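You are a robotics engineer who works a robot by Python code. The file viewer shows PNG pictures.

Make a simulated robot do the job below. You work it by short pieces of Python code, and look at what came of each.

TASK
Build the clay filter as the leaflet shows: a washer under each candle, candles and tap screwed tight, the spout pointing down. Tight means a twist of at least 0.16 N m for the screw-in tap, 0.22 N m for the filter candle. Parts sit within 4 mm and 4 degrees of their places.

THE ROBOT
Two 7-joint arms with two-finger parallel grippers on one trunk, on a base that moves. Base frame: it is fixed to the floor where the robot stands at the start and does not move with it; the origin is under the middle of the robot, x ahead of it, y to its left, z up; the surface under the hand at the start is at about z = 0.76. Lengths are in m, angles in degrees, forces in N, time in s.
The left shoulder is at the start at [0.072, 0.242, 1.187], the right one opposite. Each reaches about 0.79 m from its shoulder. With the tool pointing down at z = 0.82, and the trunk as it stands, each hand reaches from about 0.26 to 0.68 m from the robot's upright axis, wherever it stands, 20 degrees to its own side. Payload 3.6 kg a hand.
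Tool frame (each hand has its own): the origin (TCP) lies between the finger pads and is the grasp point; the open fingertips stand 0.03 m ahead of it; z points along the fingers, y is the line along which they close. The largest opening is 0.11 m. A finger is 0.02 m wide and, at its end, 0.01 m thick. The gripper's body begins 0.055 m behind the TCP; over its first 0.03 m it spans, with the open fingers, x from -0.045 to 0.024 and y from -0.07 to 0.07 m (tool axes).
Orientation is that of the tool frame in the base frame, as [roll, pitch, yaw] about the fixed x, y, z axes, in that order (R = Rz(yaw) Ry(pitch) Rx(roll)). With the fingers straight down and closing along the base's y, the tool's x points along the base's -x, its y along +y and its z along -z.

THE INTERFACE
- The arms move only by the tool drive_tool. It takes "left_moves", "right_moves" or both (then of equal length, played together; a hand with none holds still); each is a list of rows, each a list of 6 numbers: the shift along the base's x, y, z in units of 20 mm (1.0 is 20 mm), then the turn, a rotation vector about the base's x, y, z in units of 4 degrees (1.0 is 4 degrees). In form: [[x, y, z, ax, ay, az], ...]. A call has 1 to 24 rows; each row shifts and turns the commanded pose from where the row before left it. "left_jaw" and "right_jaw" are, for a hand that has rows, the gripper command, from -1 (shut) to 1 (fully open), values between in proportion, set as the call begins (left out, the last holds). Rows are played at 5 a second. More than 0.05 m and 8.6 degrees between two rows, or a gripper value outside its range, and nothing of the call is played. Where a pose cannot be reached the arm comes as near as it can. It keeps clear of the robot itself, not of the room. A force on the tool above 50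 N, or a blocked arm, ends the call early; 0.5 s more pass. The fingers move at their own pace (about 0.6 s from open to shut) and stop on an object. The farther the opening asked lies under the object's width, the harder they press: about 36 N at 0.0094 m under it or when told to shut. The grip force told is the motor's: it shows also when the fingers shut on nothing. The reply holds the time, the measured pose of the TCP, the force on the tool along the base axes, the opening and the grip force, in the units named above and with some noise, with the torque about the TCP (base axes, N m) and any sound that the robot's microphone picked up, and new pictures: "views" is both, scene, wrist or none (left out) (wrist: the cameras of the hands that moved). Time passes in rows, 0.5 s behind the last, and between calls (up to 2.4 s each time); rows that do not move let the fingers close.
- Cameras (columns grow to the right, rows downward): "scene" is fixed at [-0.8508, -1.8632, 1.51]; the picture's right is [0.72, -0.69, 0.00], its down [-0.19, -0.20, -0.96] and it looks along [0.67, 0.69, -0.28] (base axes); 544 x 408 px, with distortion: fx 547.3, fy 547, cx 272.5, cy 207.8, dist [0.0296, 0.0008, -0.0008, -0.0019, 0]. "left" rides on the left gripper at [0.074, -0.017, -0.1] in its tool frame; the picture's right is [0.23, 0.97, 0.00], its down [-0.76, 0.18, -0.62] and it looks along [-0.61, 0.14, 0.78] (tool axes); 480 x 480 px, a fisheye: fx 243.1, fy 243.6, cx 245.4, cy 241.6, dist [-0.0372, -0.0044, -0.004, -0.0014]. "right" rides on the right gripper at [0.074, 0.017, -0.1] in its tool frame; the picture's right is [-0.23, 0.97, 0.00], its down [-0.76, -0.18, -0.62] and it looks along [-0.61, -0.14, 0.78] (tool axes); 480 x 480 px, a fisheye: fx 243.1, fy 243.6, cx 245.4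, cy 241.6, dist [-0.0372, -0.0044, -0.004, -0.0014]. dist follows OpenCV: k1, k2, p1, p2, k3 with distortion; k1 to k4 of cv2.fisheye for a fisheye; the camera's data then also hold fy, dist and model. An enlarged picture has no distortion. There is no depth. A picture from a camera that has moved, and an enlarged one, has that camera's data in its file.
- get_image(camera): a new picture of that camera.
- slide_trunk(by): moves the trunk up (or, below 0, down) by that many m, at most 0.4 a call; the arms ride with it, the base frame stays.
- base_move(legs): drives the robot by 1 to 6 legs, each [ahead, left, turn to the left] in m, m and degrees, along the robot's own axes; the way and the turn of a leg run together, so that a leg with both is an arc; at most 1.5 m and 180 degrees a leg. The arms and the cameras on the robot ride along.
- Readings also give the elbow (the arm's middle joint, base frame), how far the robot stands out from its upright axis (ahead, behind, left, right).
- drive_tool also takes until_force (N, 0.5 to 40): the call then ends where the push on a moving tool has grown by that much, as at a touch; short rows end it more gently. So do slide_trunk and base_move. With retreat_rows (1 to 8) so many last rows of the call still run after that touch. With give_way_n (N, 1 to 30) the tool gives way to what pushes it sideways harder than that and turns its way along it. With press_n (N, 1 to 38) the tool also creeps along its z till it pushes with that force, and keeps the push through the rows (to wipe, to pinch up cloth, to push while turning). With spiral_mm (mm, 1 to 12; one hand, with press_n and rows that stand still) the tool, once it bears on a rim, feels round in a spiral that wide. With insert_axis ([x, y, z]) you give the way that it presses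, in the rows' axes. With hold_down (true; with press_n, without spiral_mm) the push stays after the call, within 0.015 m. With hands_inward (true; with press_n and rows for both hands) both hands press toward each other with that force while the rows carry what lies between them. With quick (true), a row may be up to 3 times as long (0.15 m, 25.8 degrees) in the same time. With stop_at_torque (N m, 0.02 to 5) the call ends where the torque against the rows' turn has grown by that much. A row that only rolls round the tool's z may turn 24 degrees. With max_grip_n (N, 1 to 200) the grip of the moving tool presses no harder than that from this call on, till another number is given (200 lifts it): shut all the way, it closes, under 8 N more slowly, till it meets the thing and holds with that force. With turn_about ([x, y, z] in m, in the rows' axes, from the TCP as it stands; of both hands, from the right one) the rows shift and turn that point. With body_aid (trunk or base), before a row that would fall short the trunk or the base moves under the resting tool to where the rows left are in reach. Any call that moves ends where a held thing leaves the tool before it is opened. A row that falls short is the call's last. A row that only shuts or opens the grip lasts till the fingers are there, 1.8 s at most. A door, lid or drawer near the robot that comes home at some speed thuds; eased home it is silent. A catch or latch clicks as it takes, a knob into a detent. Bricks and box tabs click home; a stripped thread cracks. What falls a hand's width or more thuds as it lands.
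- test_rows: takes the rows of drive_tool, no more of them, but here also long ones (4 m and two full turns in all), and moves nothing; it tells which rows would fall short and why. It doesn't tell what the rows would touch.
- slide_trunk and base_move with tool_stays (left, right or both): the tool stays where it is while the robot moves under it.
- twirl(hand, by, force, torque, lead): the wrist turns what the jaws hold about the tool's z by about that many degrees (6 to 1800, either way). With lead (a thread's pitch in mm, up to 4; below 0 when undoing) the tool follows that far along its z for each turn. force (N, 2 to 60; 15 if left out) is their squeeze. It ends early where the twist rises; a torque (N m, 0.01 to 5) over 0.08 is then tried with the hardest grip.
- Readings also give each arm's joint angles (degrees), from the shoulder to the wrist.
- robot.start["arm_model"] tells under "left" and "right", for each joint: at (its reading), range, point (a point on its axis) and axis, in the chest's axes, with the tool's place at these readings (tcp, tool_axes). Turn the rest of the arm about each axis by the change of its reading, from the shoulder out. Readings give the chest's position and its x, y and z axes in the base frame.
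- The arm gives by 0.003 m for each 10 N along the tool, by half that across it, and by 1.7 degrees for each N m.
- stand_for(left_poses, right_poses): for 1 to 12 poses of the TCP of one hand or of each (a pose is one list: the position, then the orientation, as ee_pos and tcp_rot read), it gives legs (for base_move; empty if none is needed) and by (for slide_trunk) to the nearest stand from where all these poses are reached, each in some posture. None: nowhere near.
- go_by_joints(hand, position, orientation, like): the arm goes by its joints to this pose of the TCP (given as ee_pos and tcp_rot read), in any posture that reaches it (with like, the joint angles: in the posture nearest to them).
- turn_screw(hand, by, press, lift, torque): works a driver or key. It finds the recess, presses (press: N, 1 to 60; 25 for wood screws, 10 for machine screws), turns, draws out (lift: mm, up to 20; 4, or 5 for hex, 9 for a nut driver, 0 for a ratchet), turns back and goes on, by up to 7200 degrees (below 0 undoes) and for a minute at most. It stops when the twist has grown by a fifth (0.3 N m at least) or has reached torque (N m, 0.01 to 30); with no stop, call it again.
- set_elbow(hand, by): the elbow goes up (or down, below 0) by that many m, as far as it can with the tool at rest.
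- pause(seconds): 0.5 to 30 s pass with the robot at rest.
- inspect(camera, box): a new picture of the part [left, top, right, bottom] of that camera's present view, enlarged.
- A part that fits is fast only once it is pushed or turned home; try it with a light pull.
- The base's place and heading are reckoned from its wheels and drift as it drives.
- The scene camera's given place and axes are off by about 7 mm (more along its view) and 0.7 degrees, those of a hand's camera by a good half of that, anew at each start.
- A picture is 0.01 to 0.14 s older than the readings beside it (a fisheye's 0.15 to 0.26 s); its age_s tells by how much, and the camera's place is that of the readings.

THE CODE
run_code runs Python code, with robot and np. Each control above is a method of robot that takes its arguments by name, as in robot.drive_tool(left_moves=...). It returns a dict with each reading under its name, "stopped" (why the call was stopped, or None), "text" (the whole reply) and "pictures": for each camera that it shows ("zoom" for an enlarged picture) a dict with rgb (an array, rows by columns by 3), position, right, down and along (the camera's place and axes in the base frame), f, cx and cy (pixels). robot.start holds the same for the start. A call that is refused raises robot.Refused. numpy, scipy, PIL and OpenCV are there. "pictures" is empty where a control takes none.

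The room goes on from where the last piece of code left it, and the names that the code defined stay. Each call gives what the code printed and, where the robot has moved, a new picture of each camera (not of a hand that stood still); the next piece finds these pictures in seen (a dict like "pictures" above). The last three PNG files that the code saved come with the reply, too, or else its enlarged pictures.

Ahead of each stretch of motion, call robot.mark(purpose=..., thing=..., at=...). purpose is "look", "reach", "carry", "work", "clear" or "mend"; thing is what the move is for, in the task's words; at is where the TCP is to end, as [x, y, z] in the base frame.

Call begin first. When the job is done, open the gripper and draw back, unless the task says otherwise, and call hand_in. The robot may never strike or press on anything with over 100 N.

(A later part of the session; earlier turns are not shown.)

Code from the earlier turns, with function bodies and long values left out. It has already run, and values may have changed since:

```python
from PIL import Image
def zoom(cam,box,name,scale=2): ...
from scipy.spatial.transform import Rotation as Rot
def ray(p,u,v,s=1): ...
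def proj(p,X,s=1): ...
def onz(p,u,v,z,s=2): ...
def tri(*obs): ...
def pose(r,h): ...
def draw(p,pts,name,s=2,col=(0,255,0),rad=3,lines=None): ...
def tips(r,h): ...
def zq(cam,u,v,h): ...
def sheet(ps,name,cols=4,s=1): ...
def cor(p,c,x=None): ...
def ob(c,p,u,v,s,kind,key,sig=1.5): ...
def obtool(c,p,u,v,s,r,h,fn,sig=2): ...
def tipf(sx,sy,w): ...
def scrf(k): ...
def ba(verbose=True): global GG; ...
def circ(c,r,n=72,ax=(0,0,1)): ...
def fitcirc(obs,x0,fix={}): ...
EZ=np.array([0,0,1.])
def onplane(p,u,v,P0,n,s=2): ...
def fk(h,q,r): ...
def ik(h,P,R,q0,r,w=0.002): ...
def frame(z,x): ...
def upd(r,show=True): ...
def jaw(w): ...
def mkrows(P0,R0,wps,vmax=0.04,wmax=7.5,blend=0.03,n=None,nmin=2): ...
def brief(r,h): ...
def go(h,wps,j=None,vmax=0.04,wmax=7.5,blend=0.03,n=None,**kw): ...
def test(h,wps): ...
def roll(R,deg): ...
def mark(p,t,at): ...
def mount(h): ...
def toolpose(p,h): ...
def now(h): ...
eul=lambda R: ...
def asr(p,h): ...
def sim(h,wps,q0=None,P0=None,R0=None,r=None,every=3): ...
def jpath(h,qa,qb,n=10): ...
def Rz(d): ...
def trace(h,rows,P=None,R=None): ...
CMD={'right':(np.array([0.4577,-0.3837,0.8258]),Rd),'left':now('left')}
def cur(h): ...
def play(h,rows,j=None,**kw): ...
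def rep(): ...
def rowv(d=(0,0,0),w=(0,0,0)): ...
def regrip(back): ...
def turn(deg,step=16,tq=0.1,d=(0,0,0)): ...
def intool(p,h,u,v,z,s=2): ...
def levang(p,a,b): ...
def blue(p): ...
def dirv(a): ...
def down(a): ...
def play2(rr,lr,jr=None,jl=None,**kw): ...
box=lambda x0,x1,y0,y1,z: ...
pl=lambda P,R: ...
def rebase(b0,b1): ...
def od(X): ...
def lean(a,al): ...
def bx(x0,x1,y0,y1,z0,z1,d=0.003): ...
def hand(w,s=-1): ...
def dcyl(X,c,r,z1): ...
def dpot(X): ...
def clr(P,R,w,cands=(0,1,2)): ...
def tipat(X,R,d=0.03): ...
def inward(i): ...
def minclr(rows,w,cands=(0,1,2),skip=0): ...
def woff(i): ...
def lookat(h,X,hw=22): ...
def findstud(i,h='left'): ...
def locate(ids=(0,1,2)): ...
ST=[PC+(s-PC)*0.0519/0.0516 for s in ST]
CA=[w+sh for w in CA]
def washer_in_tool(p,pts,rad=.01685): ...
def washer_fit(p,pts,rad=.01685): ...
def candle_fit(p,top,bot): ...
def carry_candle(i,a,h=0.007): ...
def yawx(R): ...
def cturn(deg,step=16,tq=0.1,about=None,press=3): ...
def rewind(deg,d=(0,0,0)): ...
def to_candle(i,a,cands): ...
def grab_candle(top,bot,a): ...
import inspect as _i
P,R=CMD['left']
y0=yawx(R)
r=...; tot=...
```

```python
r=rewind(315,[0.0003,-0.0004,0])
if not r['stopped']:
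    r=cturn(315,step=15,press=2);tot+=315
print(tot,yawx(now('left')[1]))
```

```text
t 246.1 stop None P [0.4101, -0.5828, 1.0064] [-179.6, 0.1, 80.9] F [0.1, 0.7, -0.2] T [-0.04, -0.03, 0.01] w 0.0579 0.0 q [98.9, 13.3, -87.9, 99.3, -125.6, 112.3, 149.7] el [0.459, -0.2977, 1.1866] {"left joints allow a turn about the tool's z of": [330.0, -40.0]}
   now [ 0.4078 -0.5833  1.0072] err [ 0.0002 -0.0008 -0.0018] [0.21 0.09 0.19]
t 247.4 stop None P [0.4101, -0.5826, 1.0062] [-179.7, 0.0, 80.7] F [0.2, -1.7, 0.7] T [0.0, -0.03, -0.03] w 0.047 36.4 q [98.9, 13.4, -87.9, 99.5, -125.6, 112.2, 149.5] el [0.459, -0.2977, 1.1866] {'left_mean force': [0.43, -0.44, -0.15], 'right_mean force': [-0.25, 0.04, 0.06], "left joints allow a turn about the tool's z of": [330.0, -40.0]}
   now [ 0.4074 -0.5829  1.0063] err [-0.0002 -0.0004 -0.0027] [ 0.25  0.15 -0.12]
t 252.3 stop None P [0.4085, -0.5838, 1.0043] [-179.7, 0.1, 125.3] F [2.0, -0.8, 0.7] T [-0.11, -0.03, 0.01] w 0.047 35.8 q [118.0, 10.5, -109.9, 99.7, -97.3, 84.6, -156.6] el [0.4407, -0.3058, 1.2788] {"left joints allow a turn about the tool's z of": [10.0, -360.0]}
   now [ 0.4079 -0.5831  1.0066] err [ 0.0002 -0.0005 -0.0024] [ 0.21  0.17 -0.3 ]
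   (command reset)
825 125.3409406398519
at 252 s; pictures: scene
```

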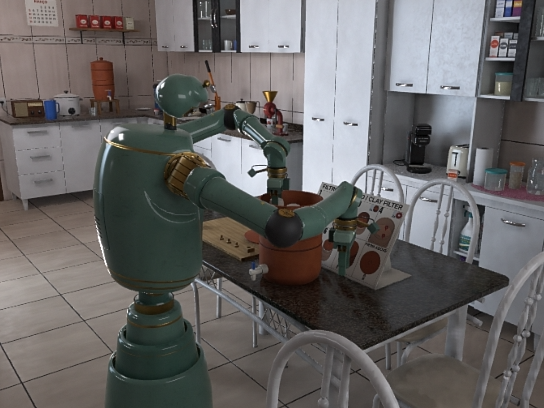

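```python
r=rewind(305,[0.0003,-0.0002,0.001])
if not r['stopped']:
    ya=yawx(now('left')[1])
    rows=[rowv(w=-EZ*a) for a in [7]+[15]*10+[12,10,10,10,10,9,9,8,8,8,8,8,8]]
    r=play('left',rows,press_n=2,stop_at_torque=0.1)
    yb=yawx(now('left')[1]);print(ya,yb,(ya-yb)%360,tot+(ya-yb)%360)
    print(r['text'])
```

```text
t 256.1 stop None P [0.4087, -0.5842, 1.0042] [-179.8, 0.2, 70.5] F [0.1, 0.8, 0.4] T [0.02, 0.02, 0.01] w 0.058 0.0 q [102.0, 13.3, -91.5, 99.4, -120.9, 107.5, 141.9] el [0.4573, -0.2976, 1.2017] {"left joints allow a turn about the tool's z of": [320.0, -50.0]}
   now [ 0.4081 -0.5834  1.0057] err [-0.0001 -0.0002 -0.0019] [-0.11  0.07  0.15]
t 257.1 stop None P [0.4085, -0.584, 1.0048] [-179.7, 0.1, 70.6] F [-0.7, 0.4, 1.8] T [-0.01, 0.03, -0.01] w 0.0471 36.5 q [102.1, 13.3, -91.5, 99.3, -120.8, 107.5, 141.9] el [0.4573, -0.2976, 1.2017] {'left_mean force': [-0.85, 0.35, 1.06], 'right_mean force': [0.19, 0.14, 0.11], "left joints allow a turn about the tool's z of": [320.0, -50.0]}
   now [ 0.408  -0.583   1.0053] err [-0.0002  0.0003 -0.0024] [-0.02  0.14  0.26]
t 262.2 stop stopped in row 24 (left hand): the torque grew by the amount asked; the commanded pose is now the measured one P [0.4089, -0.5831, 1.0046] [-179.8, 0.1, 174.1] F [1.7, -1.3, 0.3] T [-0.09, -0.04, -0.12] w 0.0471 36.1 q [117.3, 10.8, -108.9, 99.9, -98.8, 85.8, -107.7] el [0.4429, -0.3048, 1.2739] {"left joints allow a turn about the tool's z of": [60.0, -310.0], 'stopped in row 24 (left hand)': 'the torque grew by the amount asked; the commanded pose is now the measured one'}
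   now [ 0.4071 -0.5825  1.0049] err [-0.001   0.0008 -0.0027] [-0.08  0.   18.64]
   (command reset)
70.60118275700258 173.98163338681073 256.61954937019186 1081.6195493701919
t: 262.2
left_ee_pos: [0.4089, -0.5831, 1.0046]
left_tcp_rot: [-179.8, 0.1, 174.1]
left_wrist_force: [1.7, -1.3, 0.3]
left_torque: [-0.09, -0.04, -0.12]
left_grip_width: 0.0471
left_gripper_force: 36.1
left_joint angles: [117.3, 10.8, -108.9, 99.9, -98.8, 85.8, -107.7]
left_elbow: [0.4429, -0.3048, 1.2739]
right_ee_pos: [0.3275, -0.9493, 0.9301]
right_tcp_rot: [179.8, 0.0, -59.9]
right_wrist_force: [0.2, -0.8, 0.4]
right_torque: [0.0, 0.0, 0.03]
right_grip_width: 0.0494
right_gripper_force: 0.0
right_joint angles: [64.7, 62.1, -56.7, 100.4, 114.7, -117.2, -67.1]
right_elbow: [0.0417, -0.9877, 1.1025]
left joints allow a turn about the tool's z of: [60.0, -310.0]
trunk travel left (down, up): [-0.299, 0.464]
robot x, y, heading: [0.0013, -0.4393, -19.6]
stands out: [0.546, 0.325, 0.332, 0.58]
chest position: [0.0533, -0.4559, 1.1852]
chest axes: [[0.9317, -0.331, -0.1494], [0.3347, 0.9423, 0.0002], [0.1407, -0.0502, 0.9888]]
stopped in row 24 (left hand): the torque grew by the amount asked; the commanded pose is now the measured one
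at 262 s; pictures: scene, left
```

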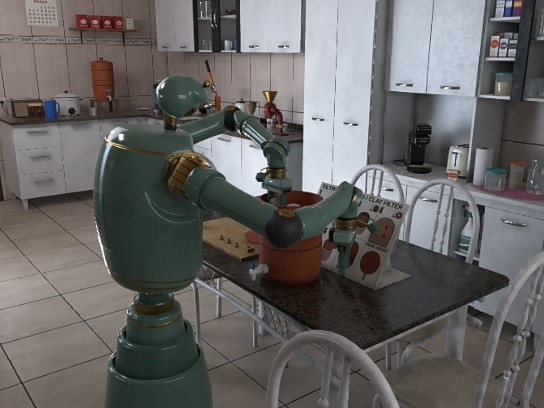

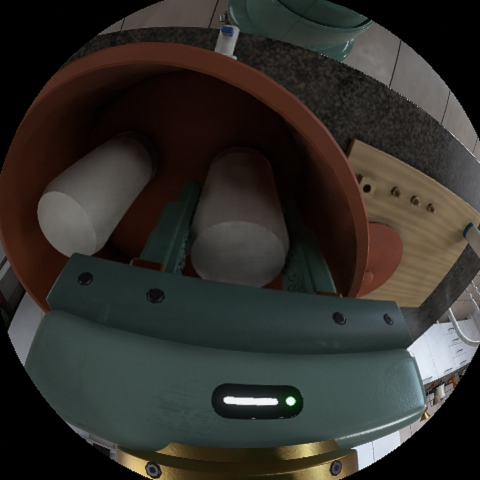

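```python
r=play('left',[rowv(w=-EZ*2),rowv(w=-EZ*2),rowv(w=-EZ*1.5),rowv(),rowv()])
print(r['text'])
```

```text
t 263.2 stop None P [0.4089, -0.5831, 1.0046] [-179.7, 0.0, 169.4] F [0.5, -1.4, 0.0] T [-0.27, 0.07, 0.28] w 0.0471 35.7 q [117.4, 10.7, -109.0, 99.9, -98.6, 85.7, -112.4] el [0.4416, -0.3033, 1.2735] {'left_mean force': [0.62, -0.67, 0.03], 'right_mean force': [0.06, 0.2, 0.03], "left joints allow a turn about the tool's z of": [60.0, -310.0]}
   now [ 0.4083 -0.5834  1.0034] err [ 0.0012 -0.0009 -0.0015] [ 0.03 -0.    0.99]
t: 263.2
left_ee_pos: [0.4089, -0.5831, 1.0046]
left_tcp_rot: [-179.7, 0.0, 169.4]
left_wrist_force: [0.5, -1.4, 0.0]
left_mean force: [0.62, -0.67, 0.03]
left_torque: [-0.27, 0.07, 0.28]
left_grip_width: 0.0471
left_gripper_force: 35.7
left_joint angles: [117.4, 10.7, -109.0, 99.9, -98.6, 85.7, -112.4]
left_elbow: [0.4416, -0.3033, 1.2735]
right_ee_pos: [0.3275, -0.9492, 0.9301]
right_tcp_rot: [179.8, 0.0, -59.9]
right_wrist_force: [0.5, 0.8, -0.1]
right_mean force: [0.06, 0.2, 0.03]
right_torque: [-0.01, 0.01, 0.0]
right_grip_width: 0.0494
right_gripper_force: 0.0
right_joint angles: [64.6, 62.1, -56.7, 100.4, 114.6, -117.1, -67.1]
right_elbow: [0.0417, -0.9877, 1.1025]
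left joints allow a turn about the tool's z of: [60.0, -310.0]
trunk travel left (down, up): [-0.299, 0.464]
robot x, y, heading: [0.0013, -0.4392, -19.5]
stands out: [0.546, 0.325, 0.332, 0.58]
chest position: [0.0532, -0.4558, 1.1852]
chest axes: [[0.9318, -0.3308, -0.1493], [0.3346, 0.9424, 0.0002], [0.1406, -0.0501, 0.9888]]
at 263 s; pictures: scene, left
```

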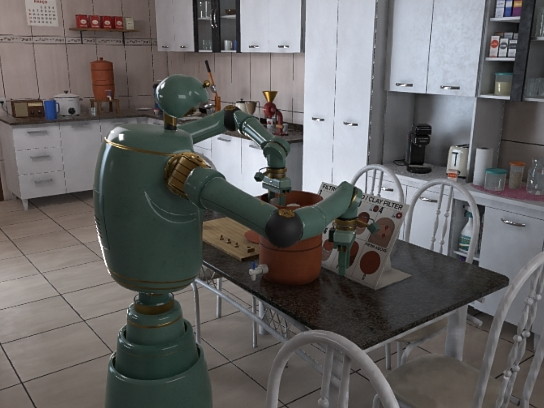

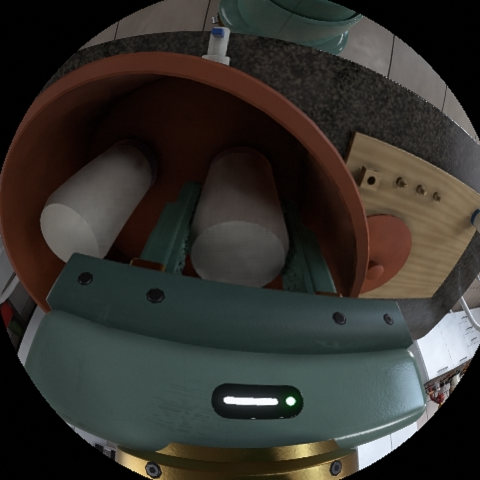

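```python
r=play('left',[rowv(w=-EZ*1.2),rowv(w=-EZ*1.2),rowv(),rowv()])
print([l for l in r['text'].split('\n') if 'torque' in l or 'sound' in l])
```

```text
t 264.2 stop None P [0.4089, -0.5831, 1.0046] [-179.8, 0.1, 167.2] F [-1.8, 1.1, 0.0] T [0.19, -0.05, 0.34] w 0.0471 35.5 q [117.4, 10.7, -109.1, 99.7, -98.4, 85.6, -114.7] el [0.4416, -0.3033, 1.2735] {'left_mean force': [-0.64, 2.0, -0.14], 'right_mean force': [-0.09, 0.33, -0.45], "left joints allow a turn about the tool's z of": [50.0, -320.0]}
   now [ 0.4089 -0.5838  1.005 ] err [ 0.0018 -0.0014  0.    ] [ 0.06 -0.03  1.17]
['left_torque: [0.19, -0.05, 0.34]', 'right_torque: [-0.01, 0.0, 0.0]']
at 264 s; pictures: scene
```

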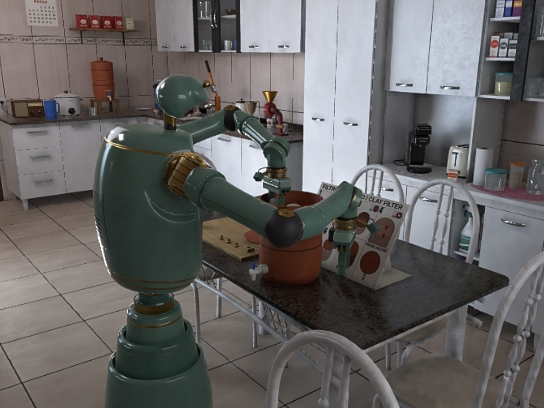

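```python
Rn=Rot.from_euler('xyz',[-179.8,0.1,166.4],degrees=True).as_matrix()
CMD['left']=(np.array([0.4087,-0.5833,1.0044]),Rn)
CA[2]=np.array([0.4925,0.0078,.864])
r=to_candle(2,295,(1,2))
m1=zoom('left',[165,100,325,260],'m1.png')
Image.fromarray(chk['rgb']).resize((960,960),Image.BICUBIC).save('chk.png')
```

```text
t 265.8 stop None P [0.4081, -0.5822, 1.0837] [-179.7, 0.0, 166.7] F [-0.4, -1.0, -0.2] T [0.02, 0.04, 0.01] w 0.0583 0.2 q [125.6, 11.5, -104.7, 97.3, -92.5, 93.9, -122.1] el [0.4288, -0.2961, 1.3146] {"left joints allow a turn about the tool's z of": [50.0, -320.0]}
   now [ 0.4072 -0.583   1.0843] err [-0.0015  0.0003 -0.0001] [-0.06  0.14  0.26]
22 [ 21 196  25]
every row is in reach
t 270.7 stop None P [0.4922, 0.0084, 0.9166] [-179.8, 0.1, -64.9] F [0.3, -0.2, -0.8] T [0.01, 0.0, 0.02] w 0.0719 0.0 q [126.6, 106.0, -123.9, 102.0, -130.8, 102.4, -78.5] el [0.2122, 0.0721, 1.138] {"left joints allow a turn about the tool's z of": [100.0, -270.0]}
   now [0.4904 0.008  0.9187] err [-0.0021  0.0002  0.0037] [0.3  0.05 0.15]
at 271 s; pictures: scene, left, m1.png, chk.png
```

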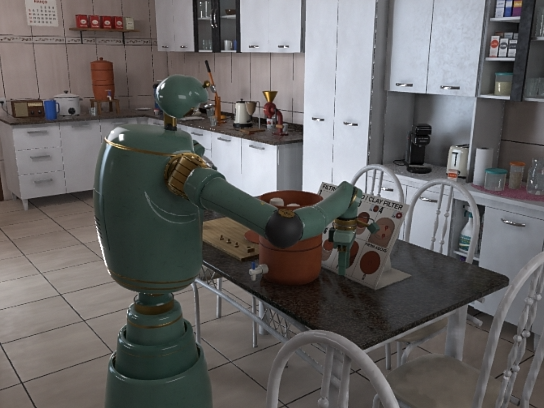

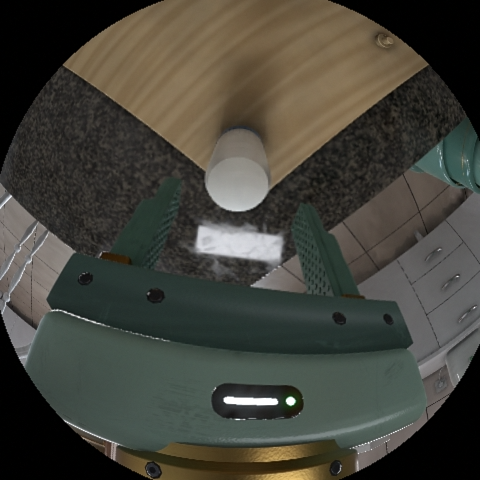

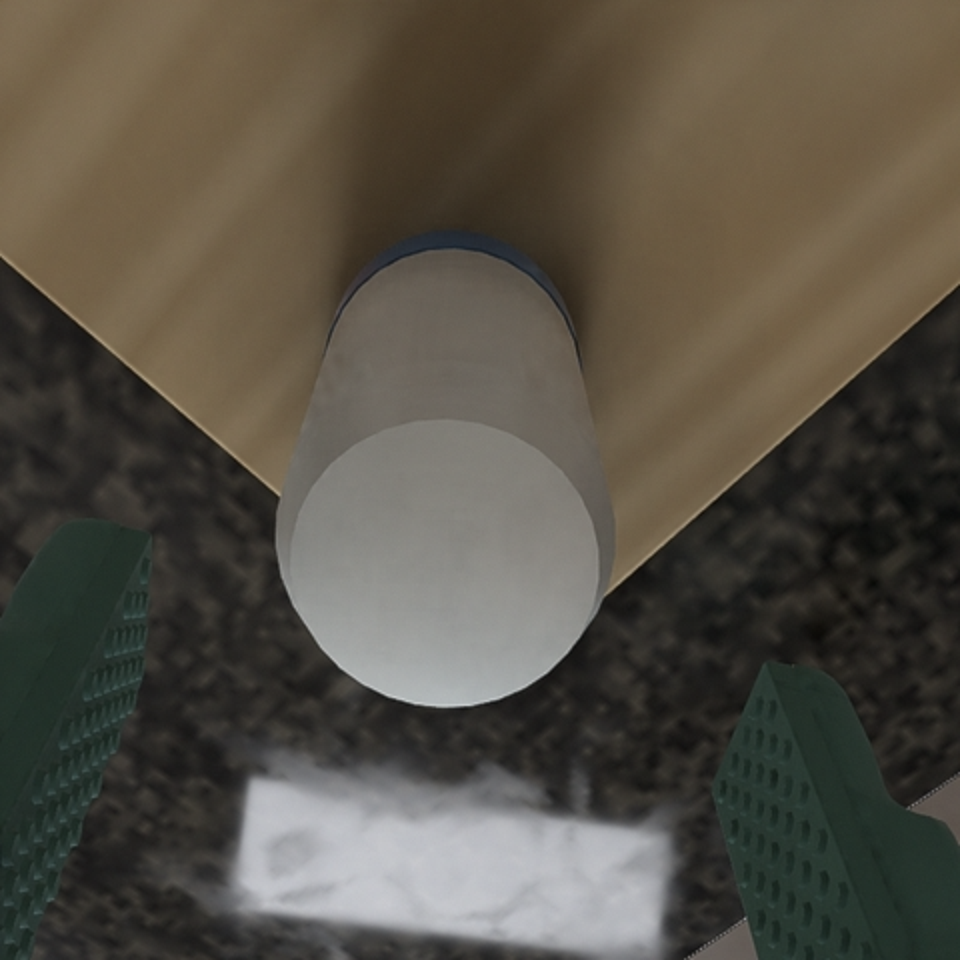

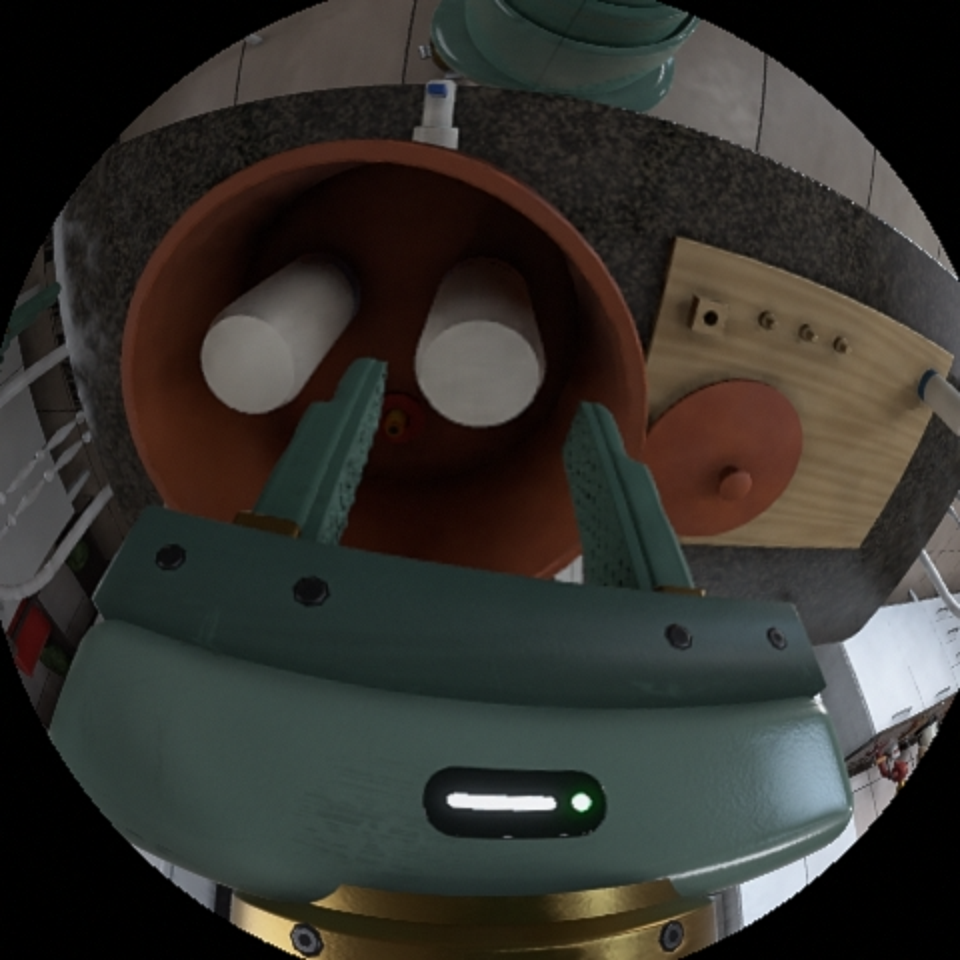

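```python
top=[(447,419),(380,433),(322,478),(291,560),(310,635),(372,690),(447,707),(520,688),(578,637),(599,570),(575,486),(515,434)]
bot=[(450,230),(400,242),(360,275),(500,241),(543,275),(568,315)]
r=grab_candle(top,bot,295)
m3=zoom('left',[165,110,325,270],'m3.png')
```

```text
(array([0.4925, 0.0086, 0.864 , 0.021 ]), 0.0003)
(array([0.4918, 0.01  , 0.77  , 0.025 ]), 0.0004)
[ 0.0024 -0.0002 -0.0737]
t 272.1 stop None P [0.4948, 0.0098, 0.8413] [-179.8, 0.2, -64.9] F [0.1, 0.4, 0.6] T [0.07, 0.0, 0.0] w 0.0719 0.2 q [112.5, 98.1, -130.1, 95.6, -116.4, 75.6, -67.1] el [0.2391, 0.0651, 1.1561] {"left joints allow a turn about the tool's z of": [100.0, -240.0]}
   now [0.4941 0.0098 0.8421] err [-0.0009  0.0022  0.0008] [0.22 0.03 0.1 ]
t 273.3 stop None P [0.4945, 0.0095, 0.8415] [-179.8, 0.2, -64.9] F [-1.4, -0.3, 1.3] T [-0.02, 0.03, -0.04] w 0.0473 28.2 q [112.4, 98.1, -130.0, 95.6, -116.3, 75.7, -67.1] el [0.2412, 0.0682, 1.1625] {'left_mean force': [-0.28, 0.03, 0.17], 'right_mean force': [-0.17, 0.19, 0.09], "left joints allow a turn about the tool's z of": [100.0, -240.0]}
   now [0.4937 0.0095 0.8424] err [-0.0013  0.0019  0.001 ] [0.22 0.07 0.11]
at 273 s; pictures: scene, left, m3.png
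```

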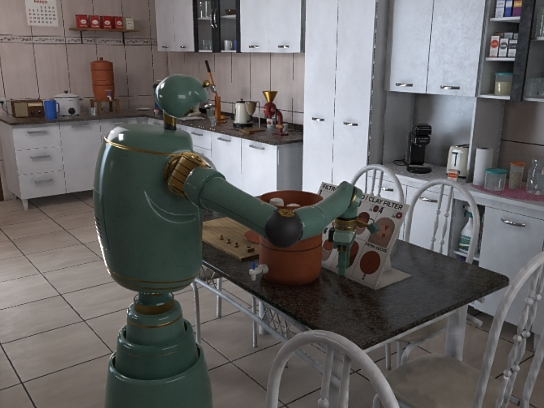

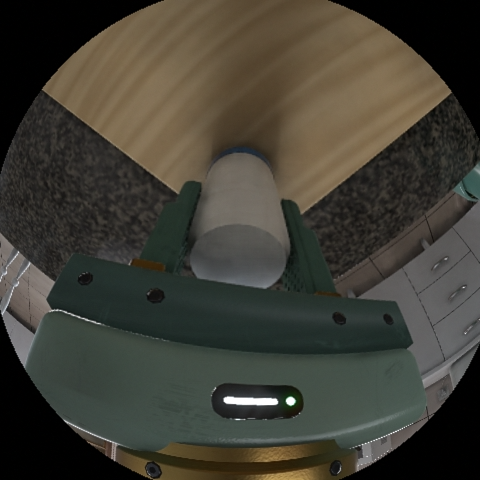

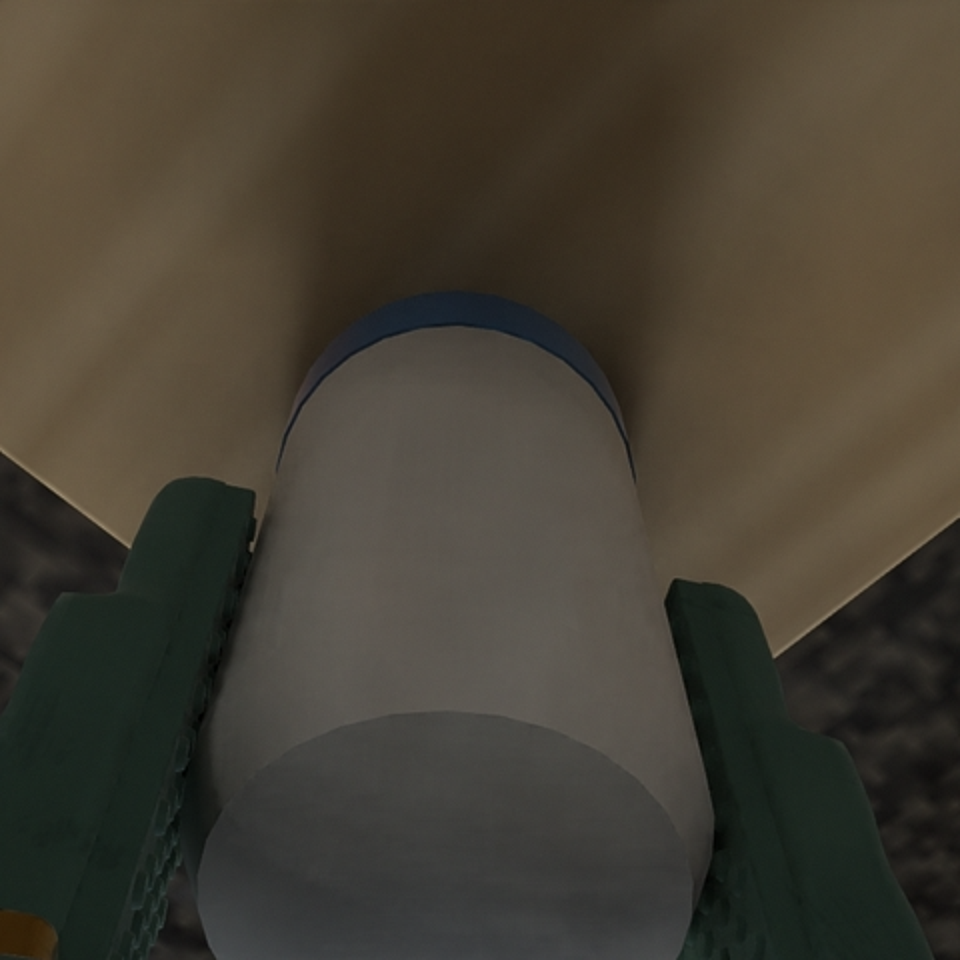

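```python
top=[(445,711),(370,719),(300,745),(240,792),(205,850),(199,895),(212,950),(520,722),(590,750),(650,795),(687,860),(693,900),(684,950)]
bot=[(457,290),(400,299),(345,330),(310,372),(515,299),(570,332),(605,375)]
ct=candle_fit(m3,top,bot);ct[0]+=0.0008;print(ct)
if abs(ct[0])<.004 and abs(ct[1])<.002 and .068<ct[2]<.079:
    r=carry_candle(0,335,h=0.115)
    m4=zoom('left',[185,75,305,195],'m4.png')
```

```text
(array([0.4945, 0.0092, 0.8646, 0.0207]), 0.0002) (array([0.4933, 0.0105, 0.7706, 0.025 ]), 0.0003) top [ 0.0005 -0.0006 -0.0222] bottom [-0.0007 -0.0001  0.0718]
[ 0.0001 -0.0001  0.0718]
24 [9000  180   66] 0.029312269239475015
every row is in reach
t 279.1 stop None P [0.4787, -0.6379, 1.1287] [-179.9, 0.0, -24.9] F [0.0, 0.4, -1.4] T [-0.01, 0.01, 0.0] w 0.0473 28.3 q [114.6, 1.1, -87.9, 65.3, -118.8, 122.7, 17.8] el [0.4287, -0.3587, 1.2678] {"left joints allow a turn about the tool's z of": [190.0, -170.0]}
   now [ 0.4786 -0.6387  1.1296] err [-0.0035 -0.0027 -0.0012] [0.12 0.1  0.17]
at 279 s; pictures: scene, left, m4.png
```

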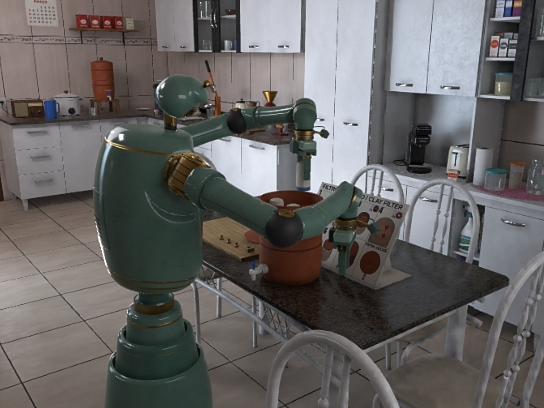

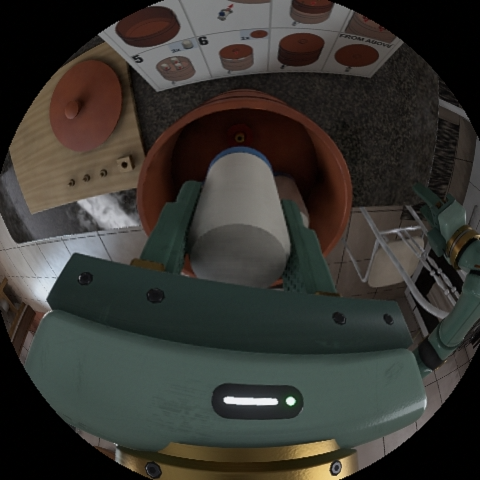

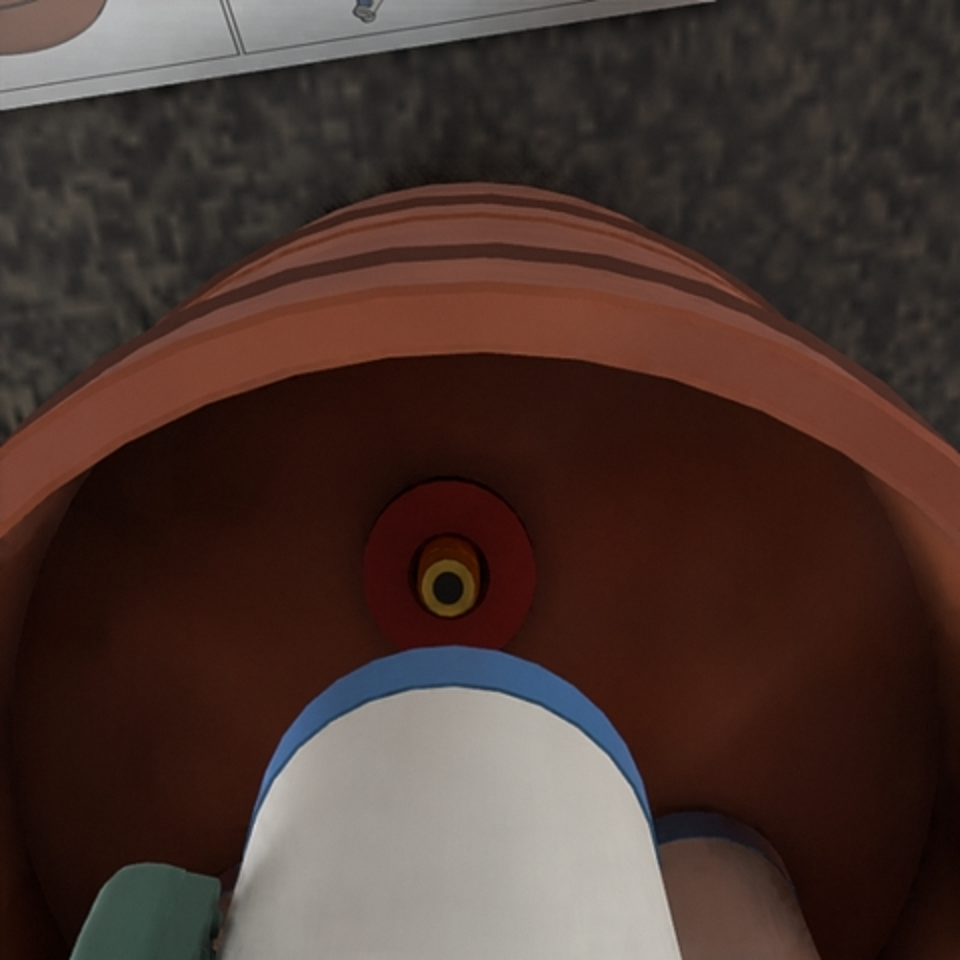

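```python
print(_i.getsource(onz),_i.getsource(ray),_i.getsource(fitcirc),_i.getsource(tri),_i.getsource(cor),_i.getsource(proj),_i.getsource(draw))
ring=[(448,559),(420,588),(448,617),(476,588),(428,568),(468,568),(428,608),(468,608)]
f=fitcirc([('left',m4,2,ring)],[.482,-.636,ST[0][2],.007],{2:ST[0][2]});print(f,ST)
P,R=toolpose(m4,'left');print(P,P+R@ct,'stud-candle',f[0][:3]-(P+R@ct))
print(np.mean([now('left')[0] for _ in range(6)],0))
lidp2=zoom('left',[30,50,140,160],'lid2.png')
lf=zoom('left',[120,0,400,120],'lf.png')
```

```text
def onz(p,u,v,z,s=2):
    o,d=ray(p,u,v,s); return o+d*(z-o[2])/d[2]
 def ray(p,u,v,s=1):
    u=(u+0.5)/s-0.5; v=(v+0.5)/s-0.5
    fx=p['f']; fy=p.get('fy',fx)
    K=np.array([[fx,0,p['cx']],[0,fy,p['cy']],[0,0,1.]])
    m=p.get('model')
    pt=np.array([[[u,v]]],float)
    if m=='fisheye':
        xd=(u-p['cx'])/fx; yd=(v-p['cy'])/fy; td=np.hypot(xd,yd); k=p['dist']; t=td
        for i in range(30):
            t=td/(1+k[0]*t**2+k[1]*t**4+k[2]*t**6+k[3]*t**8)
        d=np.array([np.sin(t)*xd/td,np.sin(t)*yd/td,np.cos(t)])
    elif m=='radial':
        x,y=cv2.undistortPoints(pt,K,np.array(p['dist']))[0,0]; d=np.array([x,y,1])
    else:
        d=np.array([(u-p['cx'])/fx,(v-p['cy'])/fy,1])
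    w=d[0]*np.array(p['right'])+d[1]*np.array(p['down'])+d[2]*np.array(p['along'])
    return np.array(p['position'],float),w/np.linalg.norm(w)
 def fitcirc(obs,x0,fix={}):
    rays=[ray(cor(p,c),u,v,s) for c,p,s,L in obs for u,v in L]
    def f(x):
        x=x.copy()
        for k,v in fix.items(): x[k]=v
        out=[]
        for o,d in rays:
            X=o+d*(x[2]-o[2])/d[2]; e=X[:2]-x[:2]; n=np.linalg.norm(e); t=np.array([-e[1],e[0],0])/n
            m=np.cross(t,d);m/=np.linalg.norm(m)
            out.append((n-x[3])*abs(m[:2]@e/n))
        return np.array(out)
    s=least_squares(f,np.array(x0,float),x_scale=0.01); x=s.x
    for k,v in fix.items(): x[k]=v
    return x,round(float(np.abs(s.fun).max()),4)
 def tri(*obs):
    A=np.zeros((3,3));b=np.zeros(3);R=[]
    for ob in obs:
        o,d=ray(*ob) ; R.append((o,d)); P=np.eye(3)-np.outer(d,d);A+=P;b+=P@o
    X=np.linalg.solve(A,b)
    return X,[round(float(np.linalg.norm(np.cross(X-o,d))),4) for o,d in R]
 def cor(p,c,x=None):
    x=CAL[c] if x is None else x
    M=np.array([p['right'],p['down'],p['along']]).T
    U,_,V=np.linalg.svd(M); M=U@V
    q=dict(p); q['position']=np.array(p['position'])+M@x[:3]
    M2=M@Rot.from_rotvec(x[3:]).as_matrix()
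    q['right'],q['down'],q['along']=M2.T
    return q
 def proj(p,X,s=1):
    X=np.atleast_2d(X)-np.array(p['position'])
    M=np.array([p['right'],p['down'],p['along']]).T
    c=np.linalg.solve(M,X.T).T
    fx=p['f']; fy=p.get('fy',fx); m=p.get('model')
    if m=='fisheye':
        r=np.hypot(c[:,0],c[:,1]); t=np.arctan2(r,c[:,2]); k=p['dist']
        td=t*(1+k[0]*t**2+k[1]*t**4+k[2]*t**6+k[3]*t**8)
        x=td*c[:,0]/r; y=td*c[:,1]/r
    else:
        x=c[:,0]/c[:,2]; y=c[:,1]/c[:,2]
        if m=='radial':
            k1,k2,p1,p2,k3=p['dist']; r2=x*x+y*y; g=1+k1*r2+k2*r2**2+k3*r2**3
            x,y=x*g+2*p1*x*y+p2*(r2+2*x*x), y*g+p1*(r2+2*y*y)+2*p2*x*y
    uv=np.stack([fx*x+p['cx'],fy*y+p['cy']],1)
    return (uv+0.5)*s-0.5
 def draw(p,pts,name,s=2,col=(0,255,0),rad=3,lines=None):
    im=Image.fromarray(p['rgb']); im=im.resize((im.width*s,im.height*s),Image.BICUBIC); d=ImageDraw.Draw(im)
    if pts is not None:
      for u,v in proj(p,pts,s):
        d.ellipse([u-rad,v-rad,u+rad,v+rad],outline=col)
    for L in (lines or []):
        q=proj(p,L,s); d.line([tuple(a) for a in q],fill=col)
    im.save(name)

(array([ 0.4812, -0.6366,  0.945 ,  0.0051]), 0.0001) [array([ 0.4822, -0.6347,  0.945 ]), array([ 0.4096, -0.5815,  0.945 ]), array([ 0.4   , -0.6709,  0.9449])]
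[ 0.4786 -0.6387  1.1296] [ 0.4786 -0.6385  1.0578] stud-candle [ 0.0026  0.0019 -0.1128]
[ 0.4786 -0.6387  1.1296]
at 279 s; pictures: lid2.png, lf.png
```

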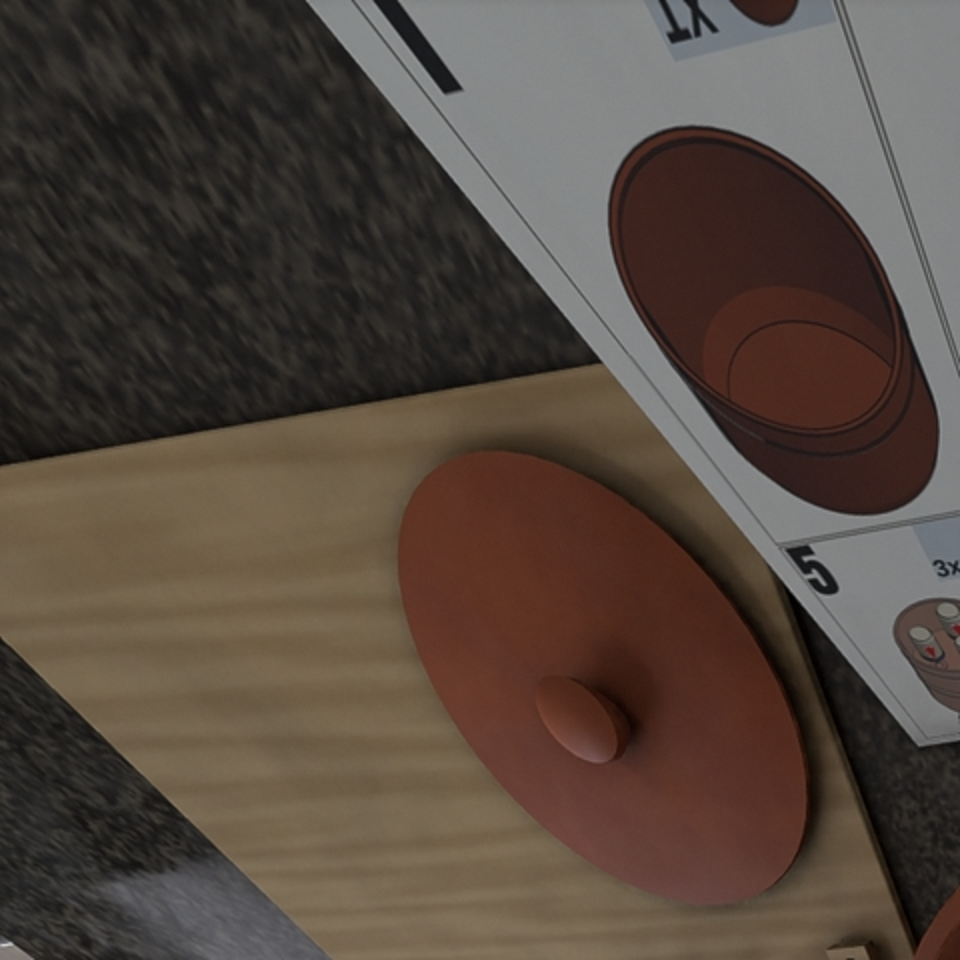

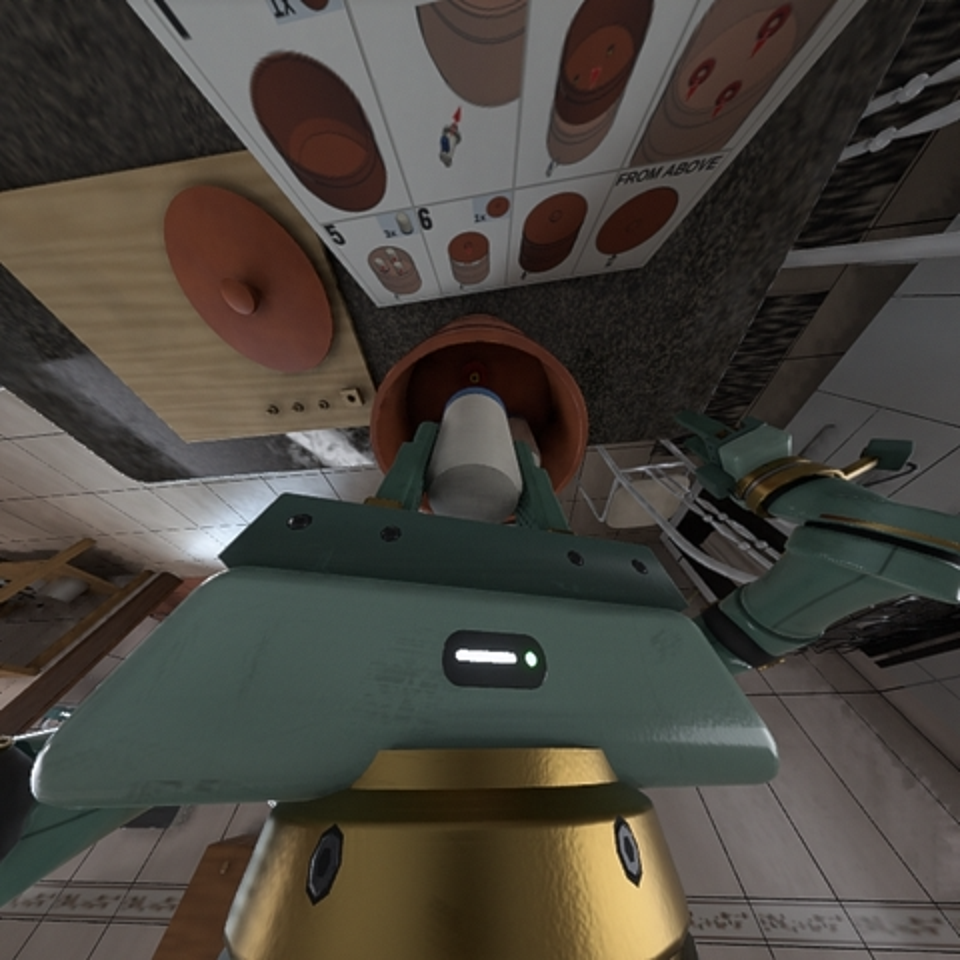

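```python
P,R=CMD['left']
d=np.array([0.0026,0.0016,-0.107])
rows=mkrows(P,R,[(P+d,R)],vmax=.03)
print(minclr(rows,.047,(1,2)))
r=play('left',rows+[rowv()])
P,R=now('left');print(P+R@ct)
```

```text
[500 354  18]
t 280.6 stop None P [0.487, -0.6333, 1.022] [-179.8, 0.0, -24.9] F [-0.1, -0.1, -0.9] T [0.02, -0.03, -0.01] w 0.0473 28.1 q [101.4, 3.8, -88.2, 71.8, -125.4, 113.7, 25.4] el [0.4418, -0.3471, 1.1966] {"left joints allow a turn about the tool's z of": [200.0, -160.0]}
   now [ 0.4848 -0.6335  1.0229] err [ 0.0001  0.0009 -0.0009] [0.09 0.   0.18]
[ 0.4849 -0.6334  0.9511]
at 281 s; pictures: scene, left
```

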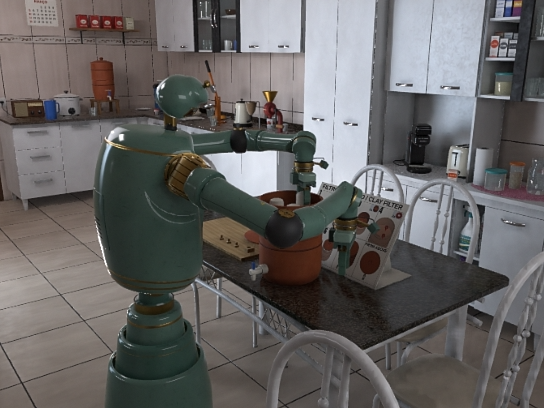

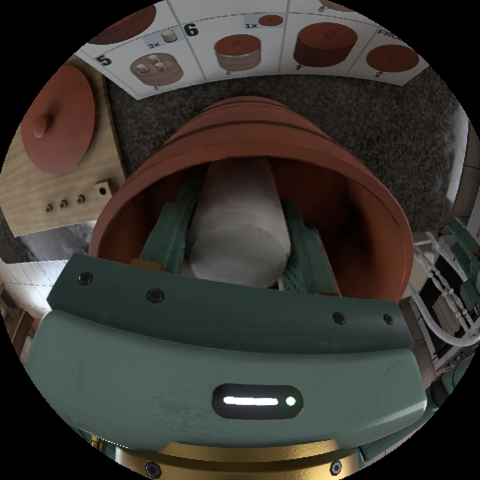

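```python
from scipy.ndimage import map_coordinates, gaussian_filter
pf=robot.get_image(camera='left')['pictures']['left']
print(toolpose(pf,'left')[0])
m5=zoom('left',[120,100,380,300],'m5.png')
L=lambda c,rr:[circ([c[0],c[1],1.038],r_,180) for r_ in rr]
draw(cor(m4,'left'),None,'a.png',lines=L([.4297,-.6305],[.098,.108]))
draw(cor(pf,'left'),None,'b.png',lines=L([.4297,-.6305],[.098,.108]),s=3)
draw(cor(m5,'left'),None,'m5.png',lines=L([.4297,-.6305],[.098,.108]))
```

```text
[ 0.4848 -0.6335  1.0229]
at 281 s; pictures: a.png, b.png, m5.png
```

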